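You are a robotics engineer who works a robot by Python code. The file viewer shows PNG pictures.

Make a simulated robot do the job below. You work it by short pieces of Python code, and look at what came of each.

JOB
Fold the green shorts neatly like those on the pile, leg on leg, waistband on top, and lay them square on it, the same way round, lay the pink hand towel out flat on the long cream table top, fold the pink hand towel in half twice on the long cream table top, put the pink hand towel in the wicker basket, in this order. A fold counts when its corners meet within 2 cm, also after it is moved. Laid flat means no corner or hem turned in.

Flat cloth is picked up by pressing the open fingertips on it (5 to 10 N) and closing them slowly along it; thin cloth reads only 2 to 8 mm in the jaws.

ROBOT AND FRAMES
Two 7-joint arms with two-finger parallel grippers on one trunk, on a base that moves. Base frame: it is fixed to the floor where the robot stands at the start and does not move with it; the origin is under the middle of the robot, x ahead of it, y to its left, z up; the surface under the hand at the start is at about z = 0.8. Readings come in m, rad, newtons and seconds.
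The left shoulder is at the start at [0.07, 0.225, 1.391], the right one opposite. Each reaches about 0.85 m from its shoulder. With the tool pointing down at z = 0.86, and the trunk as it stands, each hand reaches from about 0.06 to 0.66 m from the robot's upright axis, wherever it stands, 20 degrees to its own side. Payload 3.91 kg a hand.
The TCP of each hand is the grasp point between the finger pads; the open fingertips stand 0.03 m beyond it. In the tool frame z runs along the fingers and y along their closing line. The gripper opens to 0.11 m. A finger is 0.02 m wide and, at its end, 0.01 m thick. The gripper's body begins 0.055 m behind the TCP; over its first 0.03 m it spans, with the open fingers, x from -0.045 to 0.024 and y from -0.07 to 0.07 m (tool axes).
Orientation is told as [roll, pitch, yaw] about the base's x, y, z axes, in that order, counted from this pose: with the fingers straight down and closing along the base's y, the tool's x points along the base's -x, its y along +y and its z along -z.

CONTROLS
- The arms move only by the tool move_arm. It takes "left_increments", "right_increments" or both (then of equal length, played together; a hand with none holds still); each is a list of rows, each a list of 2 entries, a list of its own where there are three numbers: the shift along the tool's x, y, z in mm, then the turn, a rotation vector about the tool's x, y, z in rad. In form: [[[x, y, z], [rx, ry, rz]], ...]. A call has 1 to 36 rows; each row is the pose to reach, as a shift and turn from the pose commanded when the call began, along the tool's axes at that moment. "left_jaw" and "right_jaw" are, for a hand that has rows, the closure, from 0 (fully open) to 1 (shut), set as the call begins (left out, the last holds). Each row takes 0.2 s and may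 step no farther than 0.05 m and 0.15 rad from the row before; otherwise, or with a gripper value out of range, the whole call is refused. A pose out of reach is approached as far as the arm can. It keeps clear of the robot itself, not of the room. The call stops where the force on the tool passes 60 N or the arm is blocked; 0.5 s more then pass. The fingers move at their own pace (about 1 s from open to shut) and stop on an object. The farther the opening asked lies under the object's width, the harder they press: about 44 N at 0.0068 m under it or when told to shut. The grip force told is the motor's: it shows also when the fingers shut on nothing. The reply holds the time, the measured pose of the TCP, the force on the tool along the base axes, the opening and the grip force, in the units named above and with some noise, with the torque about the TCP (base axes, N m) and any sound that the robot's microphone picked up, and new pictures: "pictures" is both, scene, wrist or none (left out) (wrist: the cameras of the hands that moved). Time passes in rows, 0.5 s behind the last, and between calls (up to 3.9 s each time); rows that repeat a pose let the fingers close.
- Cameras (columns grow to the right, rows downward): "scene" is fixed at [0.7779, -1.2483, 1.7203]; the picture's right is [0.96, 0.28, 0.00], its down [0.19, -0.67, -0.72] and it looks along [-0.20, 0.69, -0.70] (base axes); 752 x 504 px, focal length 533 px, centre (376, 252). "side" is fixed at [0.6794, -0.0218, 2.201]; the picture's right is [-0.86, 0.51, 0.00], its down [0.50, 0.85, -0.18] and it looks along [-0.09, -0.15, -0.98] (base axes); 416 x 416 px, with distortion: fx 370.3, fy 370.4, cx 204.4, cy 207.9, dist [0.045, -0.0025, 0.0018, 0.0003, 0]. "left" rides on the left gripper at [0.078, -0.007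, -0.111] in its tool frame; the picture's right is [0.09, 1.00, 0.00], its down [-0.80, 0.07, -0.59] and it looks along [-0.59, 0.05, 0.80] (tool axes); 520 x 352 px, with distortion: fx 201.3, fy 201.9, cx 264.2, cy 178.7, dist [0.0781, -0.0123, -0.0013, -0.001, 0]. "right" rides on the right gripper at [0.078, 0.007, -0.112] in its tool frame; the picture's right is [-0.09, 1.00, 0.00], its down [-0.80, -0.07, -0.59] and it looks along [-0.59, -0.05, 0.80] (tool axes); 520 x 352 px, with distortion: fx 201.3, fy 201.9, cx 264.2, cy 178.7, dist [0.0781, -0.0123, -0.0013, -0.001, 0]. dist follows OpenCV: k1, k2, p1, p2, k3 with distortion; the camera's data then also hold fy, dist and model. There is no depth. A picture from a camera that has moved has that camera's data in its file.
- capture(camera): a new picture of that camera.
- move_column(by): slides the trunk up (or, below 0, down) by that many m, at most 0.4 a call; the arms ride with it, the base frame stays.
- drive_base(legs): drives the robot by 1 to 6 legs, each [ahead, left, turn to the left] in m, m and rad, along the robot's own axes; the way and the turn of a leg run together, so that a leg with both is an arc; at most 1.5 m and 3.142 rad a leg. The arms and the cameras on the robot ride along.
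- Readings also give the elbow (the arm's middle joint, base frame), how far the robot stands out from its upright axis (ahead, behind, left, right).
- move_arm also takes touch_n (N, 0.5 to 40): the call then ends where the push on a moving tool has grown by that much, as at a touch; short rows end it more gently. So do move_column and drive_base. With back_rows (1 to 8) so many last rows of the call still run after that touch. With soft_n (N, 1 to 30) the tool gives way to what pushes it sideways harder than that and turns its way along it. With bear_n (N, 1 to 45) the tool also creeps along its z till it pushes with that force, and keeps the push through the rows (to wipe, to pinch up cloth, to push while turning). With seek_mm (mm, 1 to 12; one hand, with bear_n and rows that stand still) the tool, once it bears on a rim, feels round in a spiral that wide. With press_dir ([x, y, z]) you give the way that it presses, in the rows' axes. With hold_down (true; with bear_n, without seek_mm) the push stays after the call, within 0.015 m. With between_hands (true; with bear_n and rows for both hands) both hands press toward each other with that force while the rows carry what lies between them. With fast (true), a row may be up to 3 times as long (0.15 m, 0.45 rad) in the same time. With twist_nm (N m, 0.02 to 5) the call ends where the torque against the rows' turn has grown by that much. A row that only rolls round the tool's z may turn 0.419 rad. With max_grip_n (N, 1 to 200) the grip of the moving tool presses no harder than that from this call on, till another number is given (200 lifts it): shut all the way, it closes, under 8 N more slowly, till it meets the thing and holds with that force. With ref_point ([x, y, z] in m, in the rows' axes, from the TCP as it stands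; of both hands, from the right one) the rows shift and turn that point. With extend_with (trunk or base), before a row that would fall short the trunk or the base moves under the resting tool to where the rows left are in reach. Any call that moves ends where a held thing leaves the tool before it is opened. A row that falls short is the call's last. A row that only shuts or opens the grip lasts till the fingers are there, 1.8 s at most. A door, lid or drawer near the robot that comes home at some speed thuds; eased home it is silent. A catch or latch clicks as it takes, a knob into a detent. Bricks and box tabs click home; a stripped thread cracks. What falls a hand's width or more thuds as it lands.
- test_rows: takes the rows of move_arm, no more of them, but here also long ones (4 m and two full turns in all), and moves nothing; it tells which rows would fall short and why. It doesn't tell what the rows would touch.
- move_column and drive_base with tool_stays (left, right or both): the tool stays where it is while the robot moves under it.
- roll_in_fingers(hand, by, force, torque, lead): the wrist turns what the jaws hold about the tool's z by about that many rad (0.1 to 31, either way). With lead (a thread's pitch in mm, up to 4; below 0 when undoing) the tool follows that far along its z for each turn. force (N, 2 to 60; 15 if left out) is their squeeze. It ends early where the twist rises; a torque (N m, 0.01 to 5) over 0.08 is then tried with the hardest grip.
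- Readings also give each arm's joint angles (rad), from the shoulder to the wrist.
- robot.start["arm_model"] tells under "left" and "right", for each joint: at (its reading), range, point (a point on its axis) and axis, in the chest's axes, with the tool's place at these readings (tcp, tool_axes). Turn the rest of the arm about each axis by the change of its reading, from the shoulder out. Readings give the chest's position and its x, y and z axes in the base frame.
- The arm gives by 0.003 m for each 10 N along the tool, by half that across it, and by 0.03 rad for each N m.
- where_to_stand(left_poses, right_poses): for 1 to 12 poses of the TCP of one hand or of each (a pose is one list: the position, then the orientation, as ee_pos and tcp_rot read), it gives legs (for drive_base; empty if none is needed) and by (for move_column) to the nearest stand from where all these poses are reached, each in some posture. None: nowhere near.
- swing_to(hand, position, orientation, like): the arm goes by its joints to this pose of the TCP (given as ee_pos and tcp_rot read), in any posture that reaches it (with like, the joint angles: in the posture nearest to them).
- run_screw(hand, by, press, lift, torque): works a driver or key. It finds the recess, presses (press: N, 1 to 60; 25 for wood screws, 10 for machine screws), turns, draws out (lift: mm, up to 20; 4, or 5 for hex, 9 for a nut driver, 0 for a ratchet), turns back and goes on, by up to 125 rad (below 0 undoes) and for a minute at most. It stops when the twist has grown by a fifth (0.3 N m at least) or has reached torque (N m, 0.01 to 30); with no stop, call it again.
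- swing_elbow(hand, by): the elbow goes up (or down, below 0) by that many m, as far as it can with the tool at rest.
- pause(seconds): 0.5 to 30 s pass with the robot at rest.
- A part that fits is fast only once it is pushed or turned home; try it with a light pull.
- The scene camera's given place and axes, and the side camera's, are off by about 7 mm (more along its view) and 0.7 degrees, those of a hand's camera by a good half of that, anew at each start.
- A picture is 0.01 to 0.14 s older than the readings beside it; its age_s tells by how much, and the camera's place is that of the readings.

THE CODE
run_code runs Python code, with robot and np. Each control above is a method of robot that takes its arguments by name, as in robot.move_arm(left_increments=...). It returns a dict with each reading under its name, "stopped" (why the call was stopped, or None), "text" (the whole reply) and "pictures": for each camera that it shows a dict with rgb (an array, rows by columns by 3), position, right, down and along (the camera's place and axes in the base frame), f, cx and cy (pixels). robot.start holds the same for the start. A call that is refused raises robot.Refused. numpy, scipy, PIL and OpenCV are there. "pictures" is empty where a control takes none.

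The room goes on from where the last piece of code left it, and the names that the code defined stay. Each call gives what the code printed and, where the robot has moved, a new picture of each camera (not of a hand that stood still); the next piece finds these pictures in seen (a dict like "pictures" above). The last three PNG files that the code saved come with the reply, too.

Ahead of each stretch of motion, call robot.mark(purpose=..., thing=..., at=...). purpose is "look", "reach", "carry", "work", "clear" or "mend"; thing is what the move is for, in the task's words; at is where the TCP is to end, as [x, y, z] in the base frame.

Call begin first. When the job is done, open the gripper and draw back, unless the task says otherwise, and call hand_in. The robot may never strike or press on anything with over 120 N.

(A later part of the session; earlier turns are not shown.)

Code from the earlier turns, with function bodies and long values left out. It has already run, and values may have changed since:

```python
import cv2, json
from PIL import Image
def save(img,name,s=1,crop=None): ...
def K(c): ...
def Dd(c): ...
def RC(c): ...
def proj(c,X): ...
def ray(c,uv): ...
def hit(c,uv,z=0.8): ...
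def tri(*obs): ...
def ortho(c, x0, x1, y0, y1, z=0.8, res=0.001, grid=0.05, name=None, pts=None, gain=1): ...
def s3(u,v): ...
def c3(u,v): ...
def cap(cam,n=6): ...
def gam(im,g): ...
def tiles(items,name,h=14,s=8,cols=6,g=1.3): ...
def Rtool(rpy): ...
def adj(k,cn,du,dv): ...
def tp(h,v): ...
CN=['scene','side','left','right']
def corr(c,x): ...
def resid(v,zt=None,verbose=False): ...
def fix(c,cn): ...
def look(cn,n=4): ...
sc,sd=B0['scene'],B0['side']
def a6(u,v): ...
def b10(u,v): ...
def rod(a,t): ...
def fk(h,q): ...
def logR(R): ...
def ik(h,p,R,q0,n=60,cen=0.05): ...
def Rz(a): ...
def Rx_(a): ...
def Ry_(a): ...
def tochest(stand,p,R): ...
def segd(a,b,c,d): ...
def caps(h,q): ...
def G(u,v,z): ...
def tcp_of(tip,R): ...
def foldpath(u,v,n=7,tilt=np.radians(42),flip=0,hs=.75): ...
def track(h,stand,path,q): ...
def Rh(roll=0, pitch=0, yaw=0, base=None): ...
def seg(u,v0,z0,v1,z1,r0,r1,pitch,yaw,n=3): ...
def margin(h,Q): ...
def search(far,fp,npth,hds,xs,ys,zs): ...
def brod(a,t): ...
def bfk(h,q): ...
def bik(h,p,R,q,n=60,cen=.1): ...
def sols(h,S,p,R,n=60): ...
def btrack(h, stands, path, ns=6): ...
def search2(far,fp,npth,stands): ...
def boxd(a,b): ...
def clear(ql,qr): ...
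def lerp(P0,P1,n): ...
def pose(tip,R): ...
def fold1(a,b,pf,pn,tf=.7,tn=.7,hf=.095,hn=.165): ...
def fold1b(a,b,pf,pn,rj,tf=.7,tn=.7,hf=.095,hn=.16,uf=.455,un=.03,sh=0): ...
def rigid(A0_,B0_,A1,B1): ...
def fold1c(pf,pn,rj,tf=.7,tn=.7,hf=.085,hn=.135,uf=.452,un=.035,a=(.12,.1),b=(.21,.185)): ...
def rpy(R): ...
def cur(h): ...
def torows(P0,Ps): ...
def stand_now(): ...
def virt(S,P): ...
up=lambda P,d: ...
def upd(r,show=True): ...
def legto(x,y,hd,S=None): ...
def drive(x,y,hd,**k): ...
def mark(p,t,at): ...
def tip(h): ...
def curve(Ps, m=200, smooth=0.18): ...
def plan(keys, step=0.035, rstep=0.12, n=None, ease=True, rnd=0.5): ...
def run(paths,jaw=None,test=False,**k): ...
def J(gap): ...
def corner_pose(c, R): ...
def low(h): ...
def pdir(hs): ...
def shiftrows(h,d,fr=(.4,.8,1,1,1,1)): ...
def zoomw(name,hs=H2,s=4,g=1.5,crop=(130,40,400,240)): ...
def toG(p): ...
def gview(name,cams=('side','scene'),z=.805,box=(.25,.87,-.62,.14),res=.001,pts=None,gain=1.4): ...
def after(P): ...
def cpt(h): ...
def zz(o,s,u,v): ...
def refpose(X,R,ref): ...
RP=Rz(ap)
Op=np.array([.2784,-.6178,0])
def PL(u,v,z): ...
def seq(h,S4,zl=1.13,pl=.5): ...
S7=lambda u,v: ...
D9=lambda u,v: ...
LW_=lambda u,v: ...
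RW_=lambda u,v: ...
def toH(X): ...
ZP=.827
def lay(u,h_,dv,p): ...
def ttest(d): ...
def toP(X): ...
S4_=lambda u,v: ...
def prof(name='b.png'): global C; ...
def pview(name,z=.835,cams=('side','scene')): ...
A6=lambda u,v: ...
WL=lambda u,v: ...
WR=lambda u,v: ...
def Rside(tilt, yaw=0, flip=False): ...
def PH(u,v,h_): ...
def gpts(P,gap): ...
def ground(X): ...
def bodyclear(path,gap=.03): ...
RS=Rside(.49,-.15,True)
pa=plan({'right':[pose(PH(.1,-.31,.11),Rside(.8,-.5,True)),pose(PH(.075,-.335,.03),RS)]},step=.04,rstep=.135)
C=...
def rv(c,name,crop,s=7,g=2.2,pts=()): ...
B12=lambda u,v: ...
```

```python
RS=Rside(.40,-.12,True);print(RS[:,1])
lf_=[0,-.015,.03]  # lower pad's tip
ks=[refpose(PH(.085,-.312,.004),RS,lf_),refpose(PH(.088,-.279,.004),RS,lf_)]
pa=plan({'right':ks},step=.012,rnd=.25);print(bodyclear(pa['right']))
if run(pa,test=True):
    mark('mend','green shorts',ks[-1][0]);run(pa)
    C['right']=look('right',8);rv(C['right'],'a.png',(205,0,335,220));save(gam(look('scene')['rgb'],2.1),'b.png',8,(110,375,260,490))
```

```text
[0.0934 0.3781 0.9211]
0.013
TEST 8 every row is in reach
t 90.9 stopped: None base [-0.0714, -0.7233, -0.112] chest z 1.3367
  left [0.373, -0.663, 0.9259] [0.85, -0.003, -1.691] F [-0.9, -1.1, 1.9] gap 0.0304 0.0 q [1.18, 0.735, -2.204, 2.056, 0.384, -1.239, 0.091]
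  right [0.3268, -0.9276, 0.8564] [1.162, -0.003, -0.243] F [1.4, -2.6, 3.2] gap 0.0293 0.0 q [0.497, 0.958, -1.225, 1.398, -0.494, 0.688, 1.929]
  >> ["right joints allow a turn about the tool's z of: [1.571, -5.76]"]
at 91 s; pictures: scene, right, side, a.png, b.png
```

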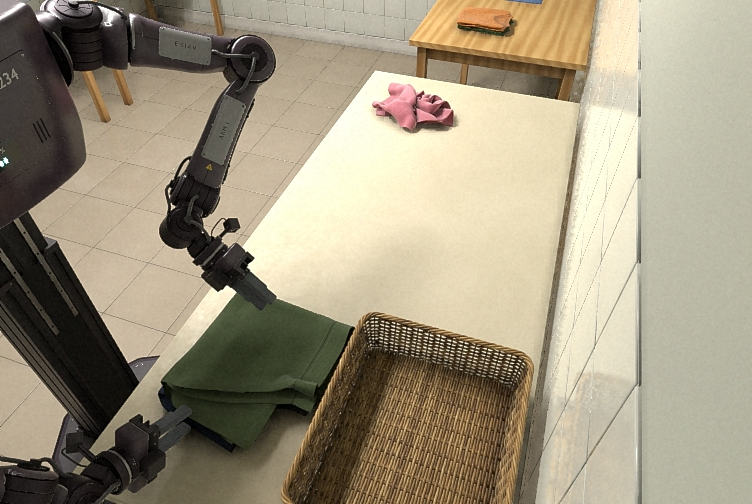

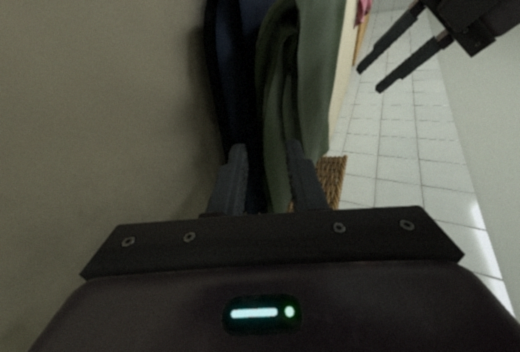

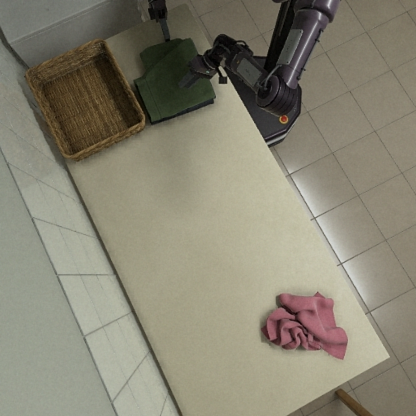

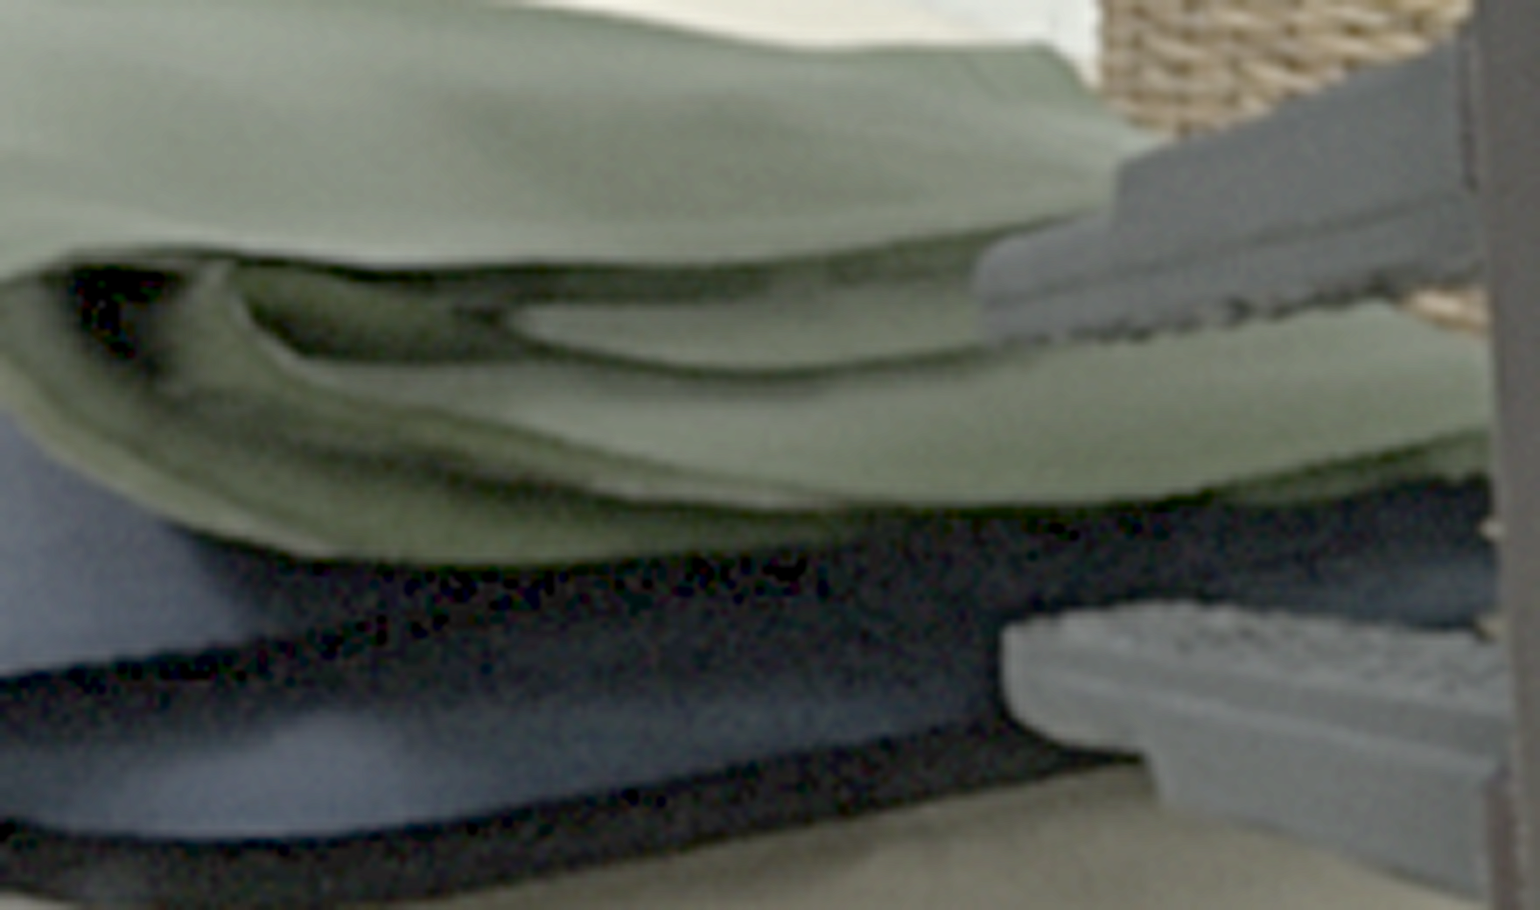

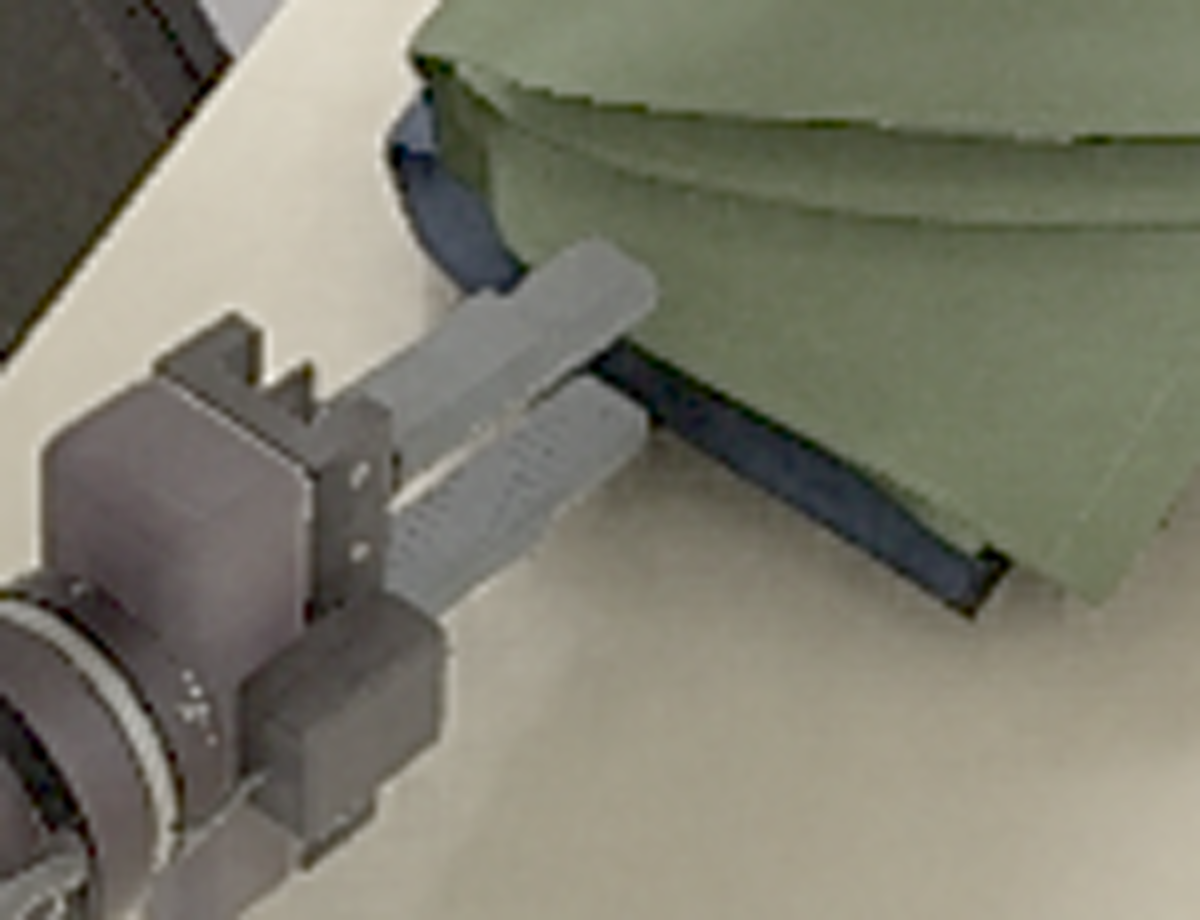

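```python
C={cn:look(cn,6) for cn in CN}
B8=lambda u,v:zz((110,375),8,u,v)
old=np.array([hit(sc,a6(547,1057),.812),hit(sc,a6(82,720),.827),hit(sd,b10(335,1010),.81),hit(sd,b10(942,772),.81)])
save(gam(C['side']['rgb'],1.8),'a.png',10,(120,20,235,135))
pview('b.png')
print(old);print(hit(C['scene'],B8(973,617),.812),hit(C['scene'],B8(388,150),.827))
```

```text
[[ 0.4243 -0.9389  0.812 ]
 [ 0.2448 -0.888   0.827 ]
 [ 0.5522 -0.6453  0.81  ]
 [ 0.2925 -0.6088  0.81  ]]
[ 0.4259 -0.9217  0.812 ] [ 0.2494 -0.8626  0.827 ]
at 91 s; pictures: a.png, b.png
```

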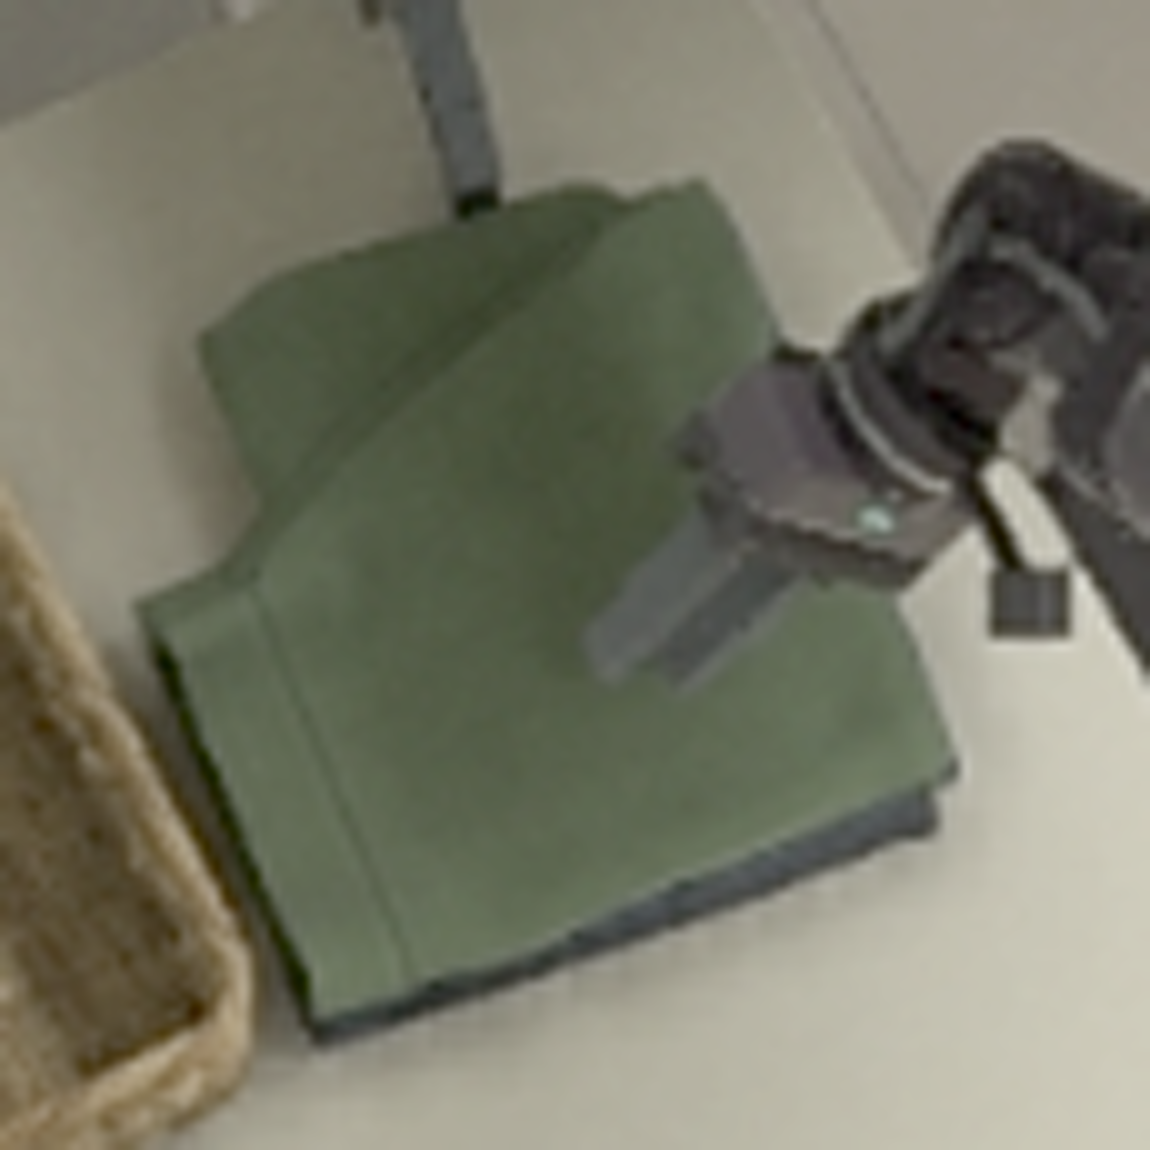

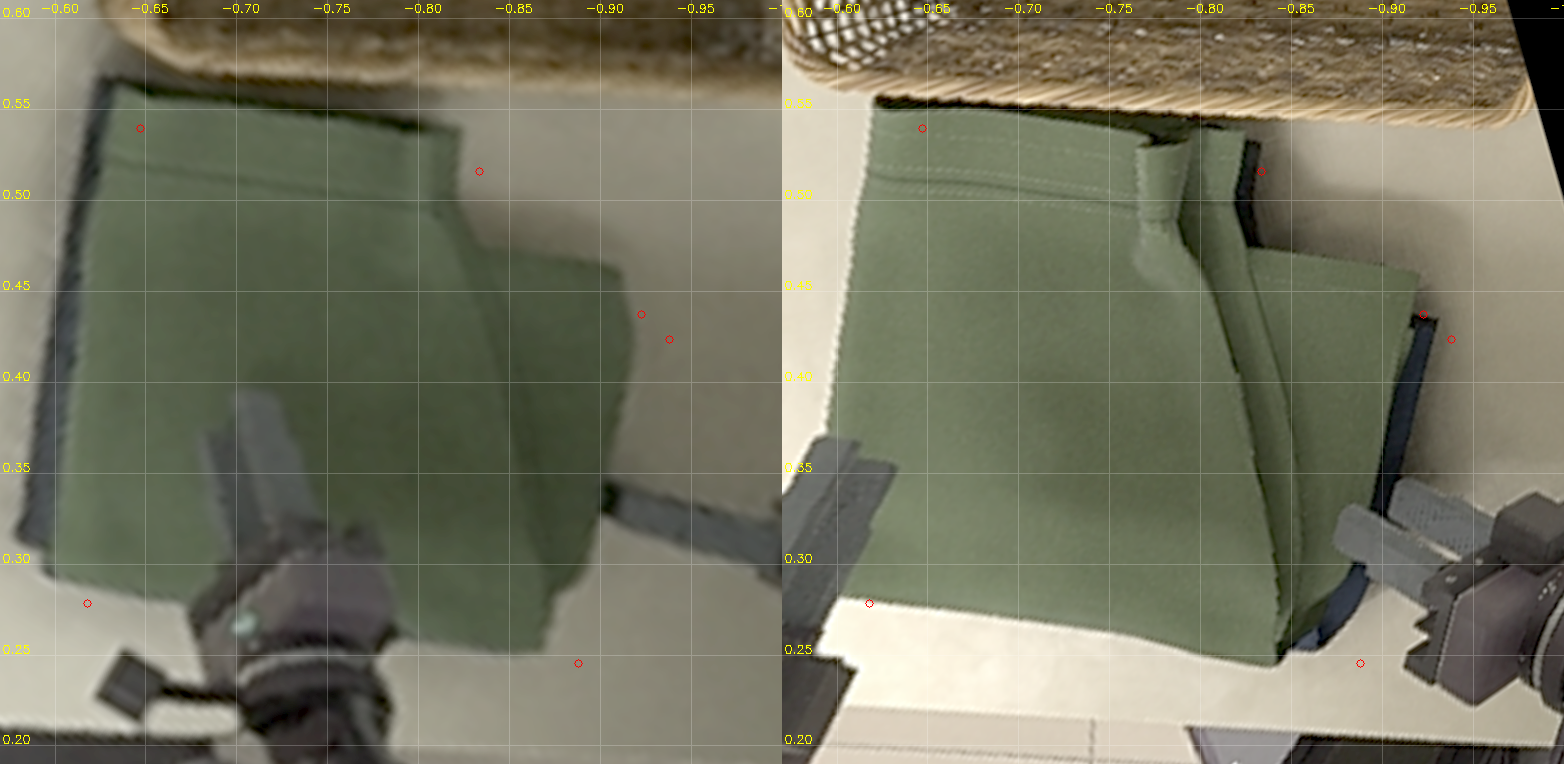

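```python
new=np.array([hit(C['scene'],B8(973,617),.812),hit(C['scene'],B8(388,150),.827),hit(C['side'],b10(318,1047),.81),hit(C['side'],b10(938,832),.81)])
def fit2(A,B):
    a,b=A[:,:2].mean(0),B[:,:2].mean(0);Hh=(A[:,:2]-a).T@(B[:,:2]-b);th=np.arctan2(Hh[0,1]-Hh[1,0],Hh[0,0]+Hh[1,1]);Q=Rz(th);t=np.r_[b,0]-Q@np.r_[a,0]
    return th,Q,t,np.round((A@Q.T+t-B)[:,:2],4)
Op0,RP0=Op.copy(),RP.copy()
th,Q,t,e=fit2(old,new);print(np.degrees(th),e,new.mean(0)-old.mean(0))
Op=Q@Op0+t;RP=Q@RP0;uP,vP=RP[:,0],RP[:,1];print(Op,np.degrees(np.arctan2(RP[1,0],RP[0,0])))
PILE=[PL(0,0,0),PL(0,-.272,0),PL(.263,.003,0),PL(.262,-.185,0),PL(.195,-.283,0),PL(.183,-.30,0)]
def ground(X):
    q=RP0.T@(np.array(X)-Op0)
    if q[0]>.29 and -.36<q[1]<.04: return .892
    q=toP(X)
    if -.01<q[0]<.28 and -.31<q[1]<.01: return .862
    return .80
print('pad tip now',toP(cur('right')[0]+cur('right')[1]@lf_))
RV=Rh(.35,0,0,RP);lf_=[0,-.016,.03]
ks=[(cur('right')[0]-vP*.008+[0,0,.025],cur('right')[1]),refpose(PH(.085,-.305,.03),Rh(.45,0,0,RP),lf_),refpose(PH(.083,-.300,.0075),RV,lf_)]
pa=plan({'right':ks},step=.02,rnd=.3);print(bodyclear(pa['right']))
if run(pa,test=True):
    mark('mend','green shorts',ks[-1][0]);run(pa,jaw={'right':J(.033)})
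    C['right']=look('right',8);save(gam(C['right']['rgb'],2.1),'a.png',5,(150,0,400,220));save(gam(look('scene')['rgb'],2.1),'b.png',8,(130,360,280,475))
```

```text
-2.391119746107313 [[-0.0002 -0.0005]
 [-0.0008 -0.0012]
 [ 0.0002  0.001 ]
 [ 0.0008  0.0007]] [0.0085 0.0185 0.    ]
[ 0.2934 -0.5953  0.    ] -9.391119746107313
pad tip now [ 0.089  -0.3009  0.0037]
0.02
TEST 11 every row is in reach
t 94.0 stopped: None base [-0.0714, -0.7233, -0.112] chest z 1.3358
  left [0.3735, -0.6623, 0.9257] [0.85, -0.005, -1.691] F [-1.0, -1.1, 1.8] gap 0.0304 0.1 q [1.182, 0.737, -2.204, 2.059, 0.384, -1.241, 0.089]
  right [0.3284, -0.898, 0.8673] [0.358, 0.003, -0.166] F [-0.4, -0.5, 0.2] gap 0.0333 0.1 q [0.826, 0.843, -1.34, 1.709, -1.009, -0.246, 2.255]
  >> ["right joints allow a turn about the tool's z of: [0.873, -5.76]"]
at 94 s; pictures: scene, right, side, a.png, b.png
```

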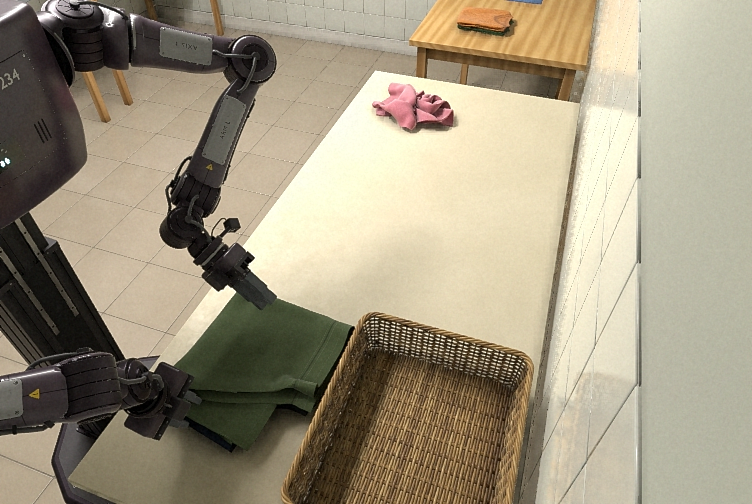

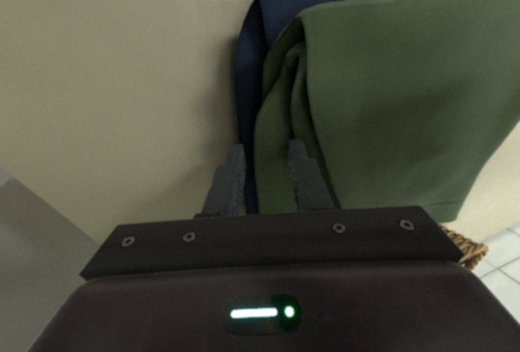

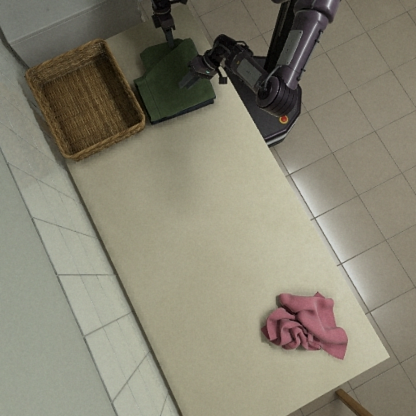

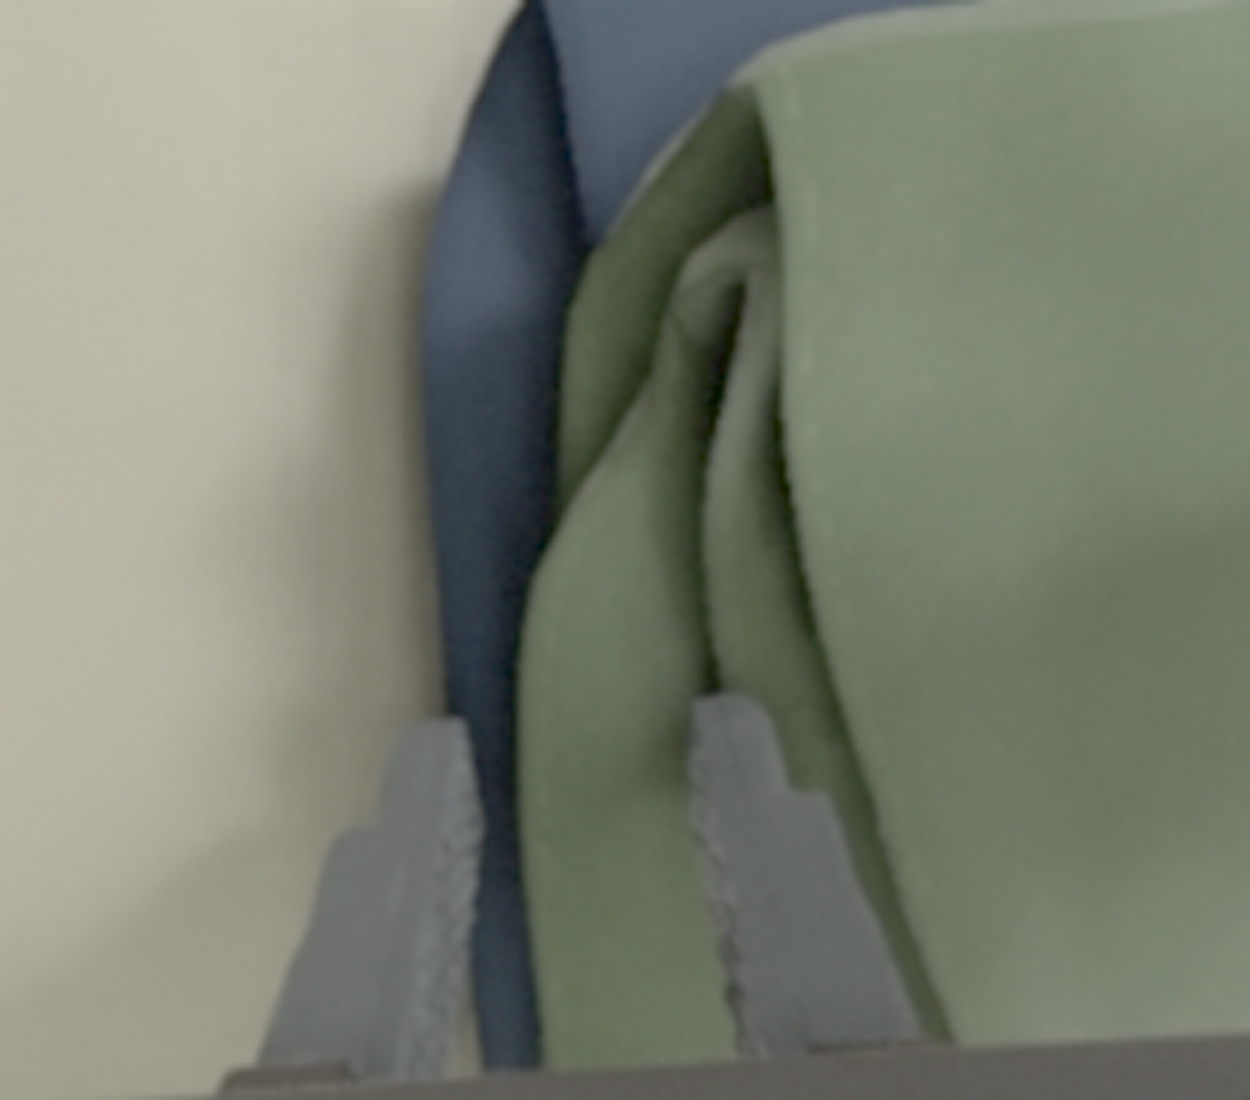

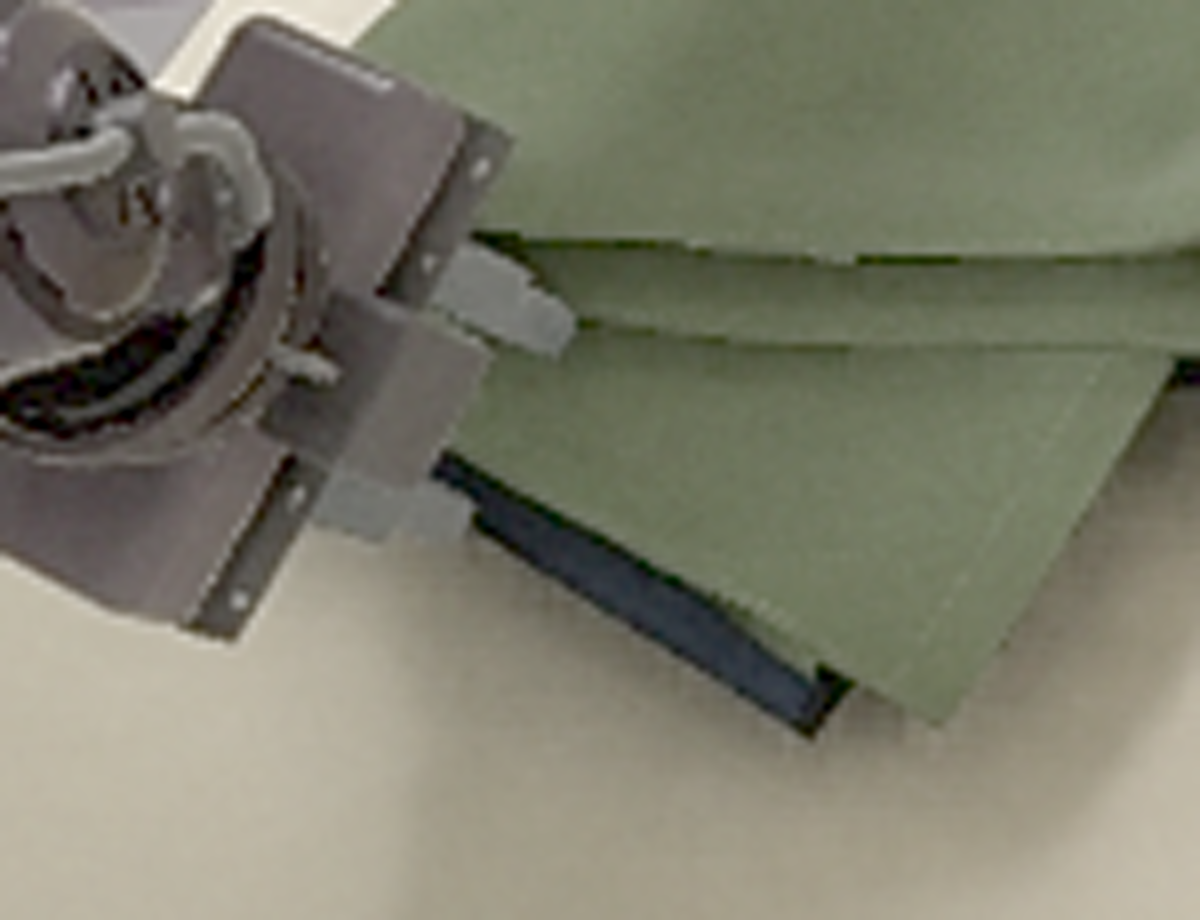

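```python
p,R=cur('right')
run({'right':[(p+vP*a+[0,0,b],R) for a,b in[(.004,0),(.008,-.001),(.009,-.003),(.009,-.003)]]},jaw={'right':1})
print(toP(tip('right')))
def rs(name='a.png',crop=(150,0,400,220),sc_=(130,360,280,475)):
    C['right']=look('right',6);C['scene']=look('scene',6)
    a=cv2.resize(gam(C['right']['rgb'],2.1)[crop[1]:crop[3],crop[0]:crop[2]],None,fx=3.5,fy=3.5,interpolation=cv2.INTER_CUBIC)
    b=gam(C['scene']['rgb'],2.1)[sc_[1]:sc_[3],sc_[0]:sc_[2]];f=a.shape[0]/b.shape[0];b=cv2.resize(b,(int(b.shape[1]*f),a.shape[0]),interpolation=cv2.INTER_CUBIC)
    Image.fromarray(np.hstack([a,b])).save(name)
rs()
```

```text
t 94.9 stopped: None base [-0.0714, -0.7233, -0.112] chest z 1.3359
  left [0.3733, -0.6621, 0.9257] [0.85, -0.005, -1.689] F [-0.8, -1.3, 2.0] gap 0.0304 0.0 q [1.182, 0.737, -2.204, 2.059, 0.384, -1.241, 0.089]
  right [0.3301, -0.8894, 0.866] [0.358, 0.003, -0.168] F [1.0, -1.7, 2.4] gap 0.0021 44.1 q [0.826, 0.819, -1.342, 1.698, -1.011, -0.26, 2.265]
  >> ["right joints allow a turn about the tool's z of: [0.873, -5.76]"]
[ 0.0842 -0.2737  0.0109]
at 95 s; pictures: scene, right, side, a.png
```

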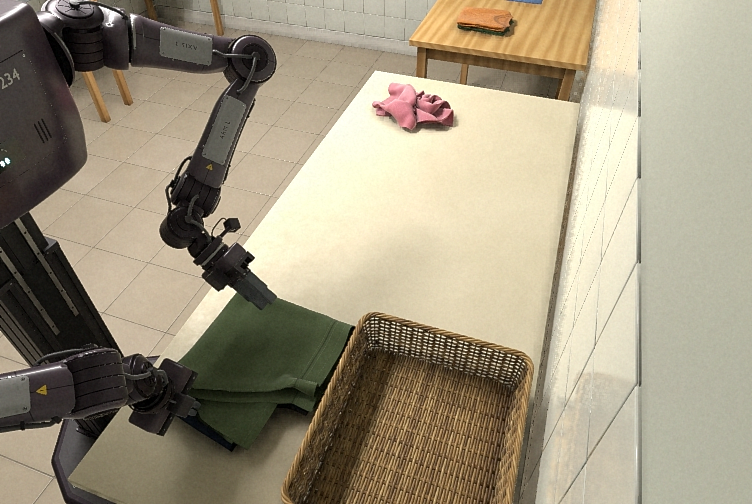

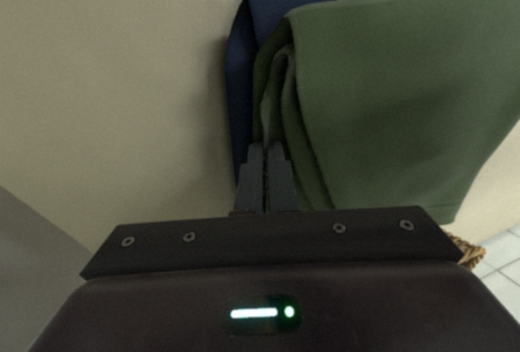

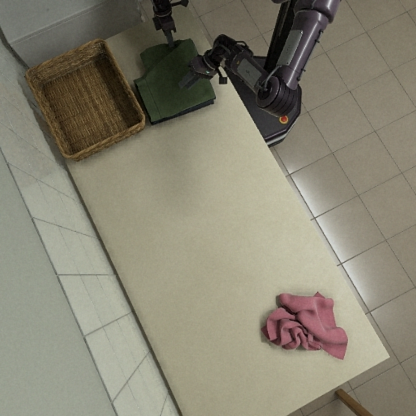

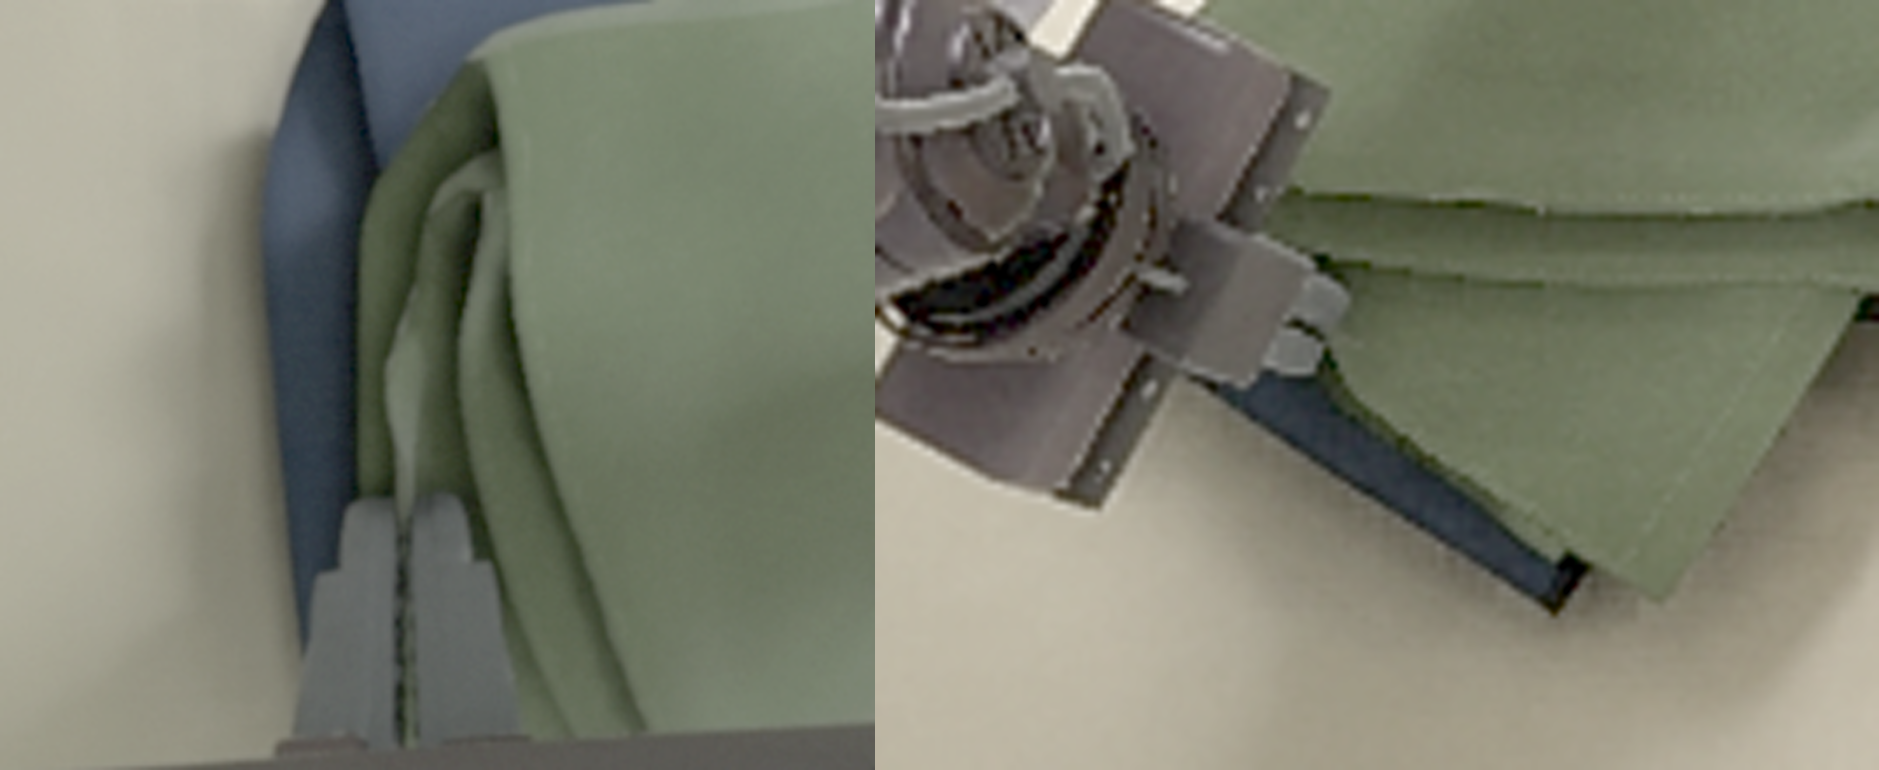

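```python
ks=[pose(PH(.082,-.273,.018),Rh(.5,0,0,RP)),pose(PH(.062,-.278,.02),Rh(.8,0,-.05,RP))]
pa=plan({'right':ks},step=.006,rstep=.08,rnd=.3)
if run(pa,test=True):
    mark('mend','green shorts',ks[-1][0]);run(pa);rs(crop=(150,0,400,220),sc_=(140,350,330,470))
    C['side']=look('side',5);pview('b.png')
```

```text
TEST 8 every row is in reach
t 97.0 stopped: None base [-0.0714, -0.7233, -0.112] chest z 1.3358
  left [0.3735, -0.6623, 0.9257] [0.85, -0.005, -1.689] F [-1.1, -1.5, 2.0] gap 0.0304 0.1 q [1.18, 0.738, -2.203, 2.059, 0.382, -1.239, 0.089]
  right [0.3054, -0.9004, 0.8663] [0.796, 0.033, -0.195] F [5.1, 1.3, -0.5] gap 0.0021 44.2 q [0.597, 1.014, -1.25, 1.691, -0.688, 0.199, 2.059]
  >> ["right joints allow a turn about the tool's z of: [1.047, -5.411]"]
at 97 s; pictures: scene, right, side, b.png
```

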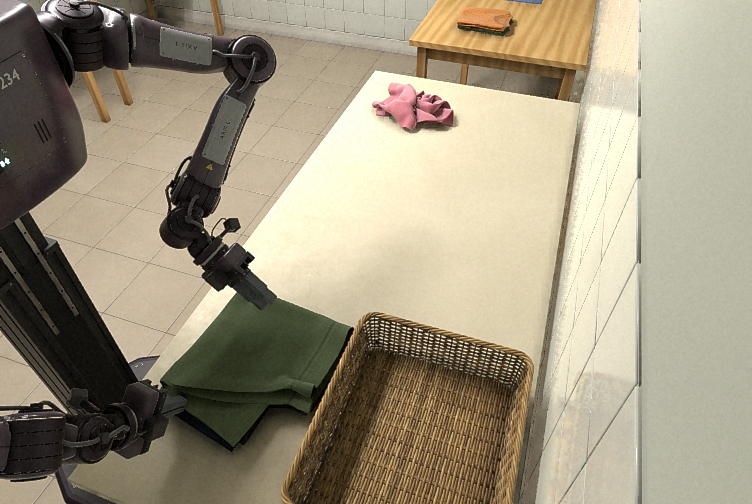

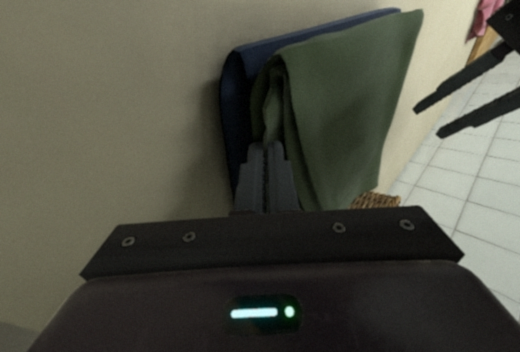

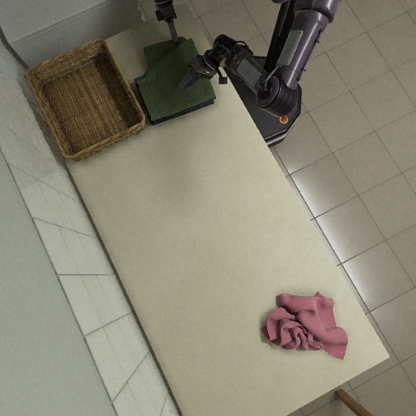

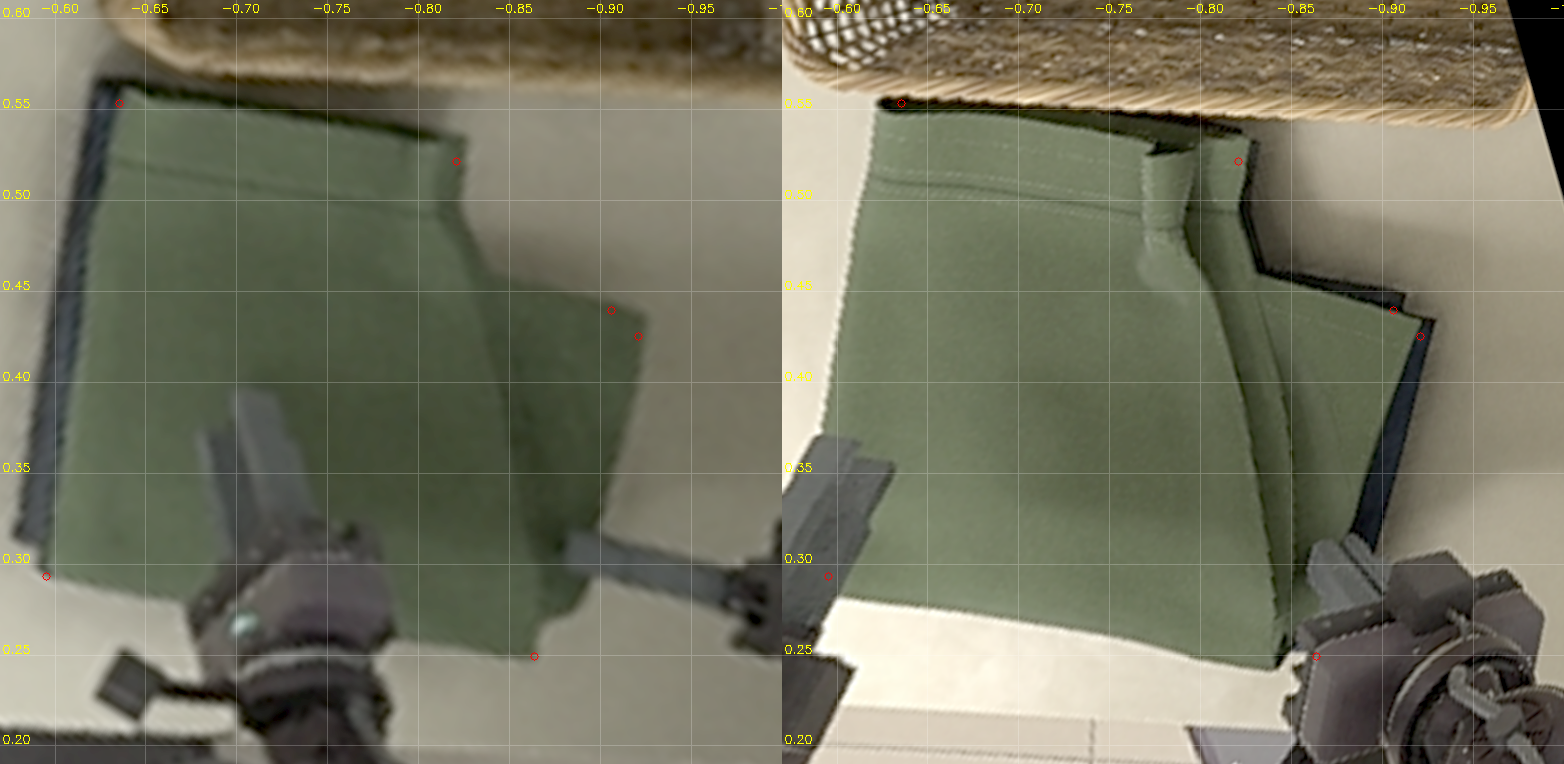

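```python
C['right']=look('right',10);C['scene']=look('scene',10)
save(gam(C['right']['rgb'],2.3),'r1.png',6,(200,20,380,220))
save(gam(C['scene']['rgb'],2.3),'s1.png',12,(165,380,285,465))
```

```text
at 97 s; pictures: r1.png, s1.png
```

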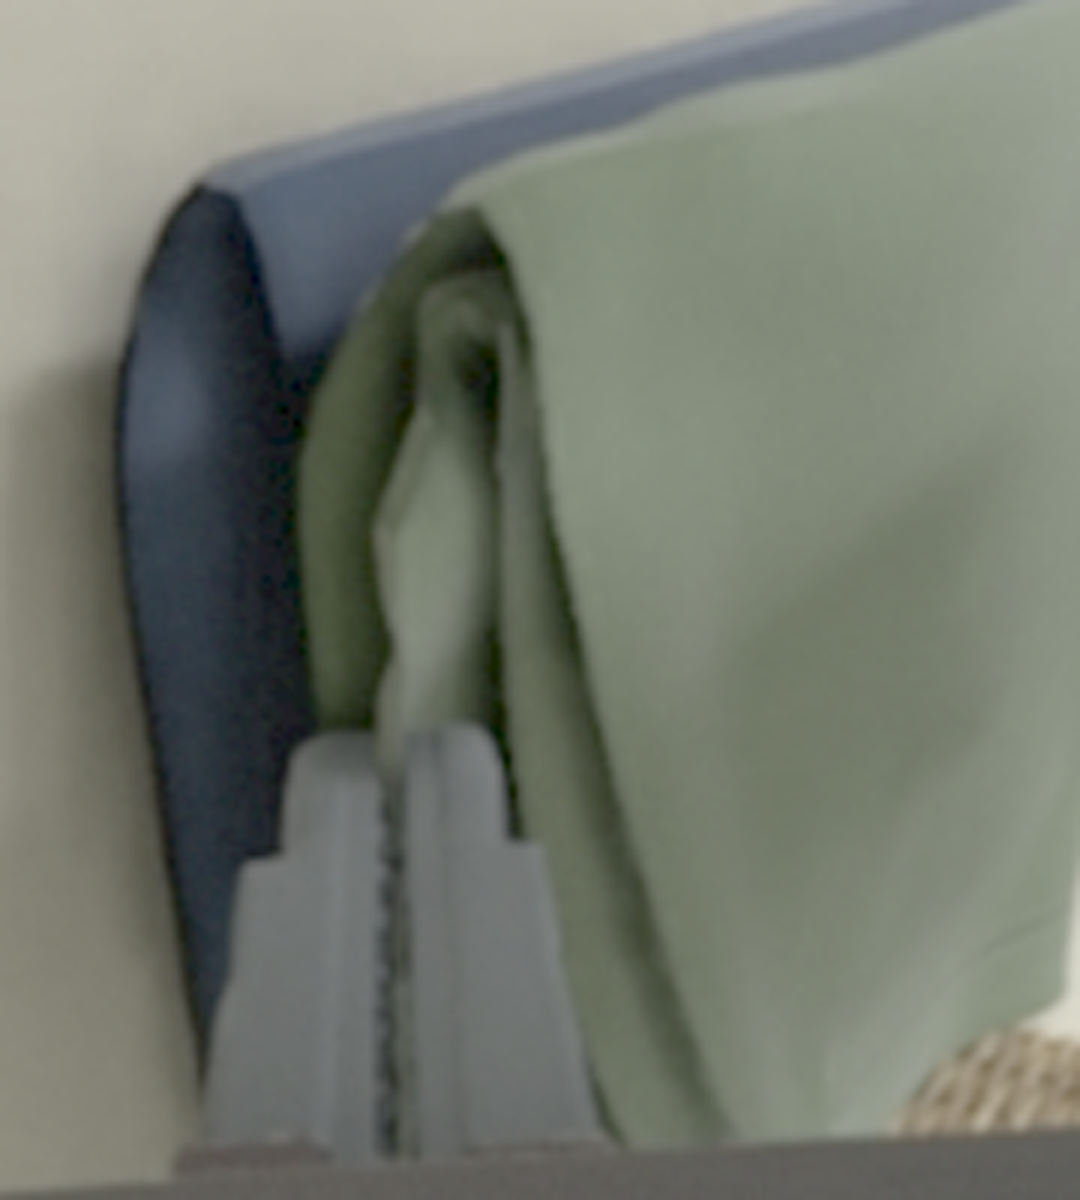

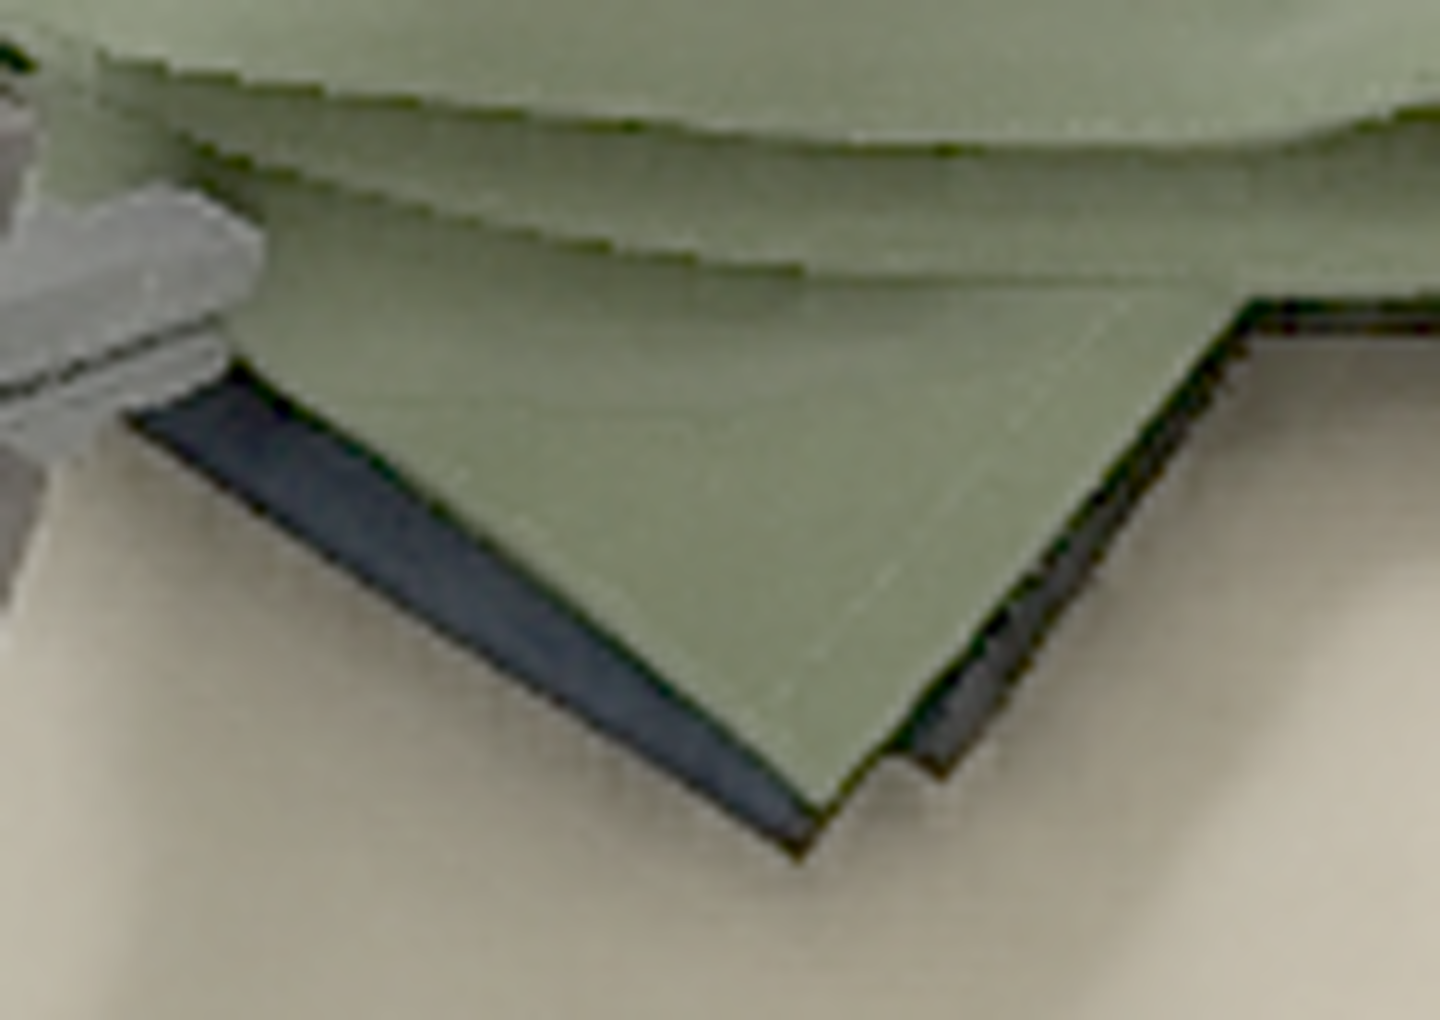

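```python
R=Rh(.8,0,-.05,RP)
ks=[pose(PH(.060,-.277,.017),R),pose(PH(.059,-.276,.015),R)]
mark('mend','green shorts',ks[-1][0]);run({'right':ks})
p,R=cur('right');a=p+R[:,1]*.005
ks=[(a,R),(a+R[:,1]*.002,R),(a-R[:,2]*.008-vP*.004,R),(a-R[:,2]*.016-vP*.015,R)]
RL_=Rh(1.15,0,0,RP)
ks+=lerp(ks[-1],pose(PH(.235,-.345,.028),RL_),7)[1:]
print(bodyclear(ks))
if run({'right':ks},test=True):
    mark('mend','green shorts',ks[-1][0]);run({'right':ks},jaw={'right':J(.04)})
    C['right']=look('right',10);C['scene']=look('scene',8);C['side']=look('side',6)
    rv(C['right'],'r1.png',(200,0,350,220),s=6);save(gam(C['scene']['rgb'],2.1),'s1.png',8,(150,360,330,470))
```

```text
t 97.9 stopped: None base [-0.0714, -0.7233, -0.112] chest z 1.3358
  left [0.3733, -0.6624, 0.9257] [0.85, -0.005, -1.689] F [-1.3, -1.4, 2.0] gap 0.0304 0.1 q [1.182, 0.738, -2.203, 2.059, 0.382, -1.241, 0.089]
  right [0.3031, -0.8991, 0.8628] [0.803, 0.037, -0.196] F [4.6, 0.6, -0.2] gap 0.0021 43.9 q [0.588, 1.009, -1.251, 1.684, -0.679, 0.206, 2.054]
  >> ["right joints allow a turn about the tool's z of: [1.047, -5.411]"]
0.026
TEST 10 every row is in reach
t 100.9 stopped: None base [-0.0714, -0.7233, -0.112] chest z 1.3362
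  left [0.3735, -0.6622, 0.9257] [0.85, -0.005, -1.689] F [-0.9, -0.5, 1.7] gap 0.0304 0.0 q [1.183, 0.735, -2.21, 2.059, 0.387, -1.241, 0.089]
  right [0.4649, -1.0008, 0.8672] [1.152, 0.002, -0.162] F [2.7, 0.2, -0.3] gap 0.04 0.1 q [0.997, 0.482, -1.712, 0.428, -0.672, 1.276, 1.852]
  >> ["right joints allow a turn about the tool's z of: [1.222, -6.109]"]
at 101 s; pictures: scene, right, side, r1.png, s1.png
```

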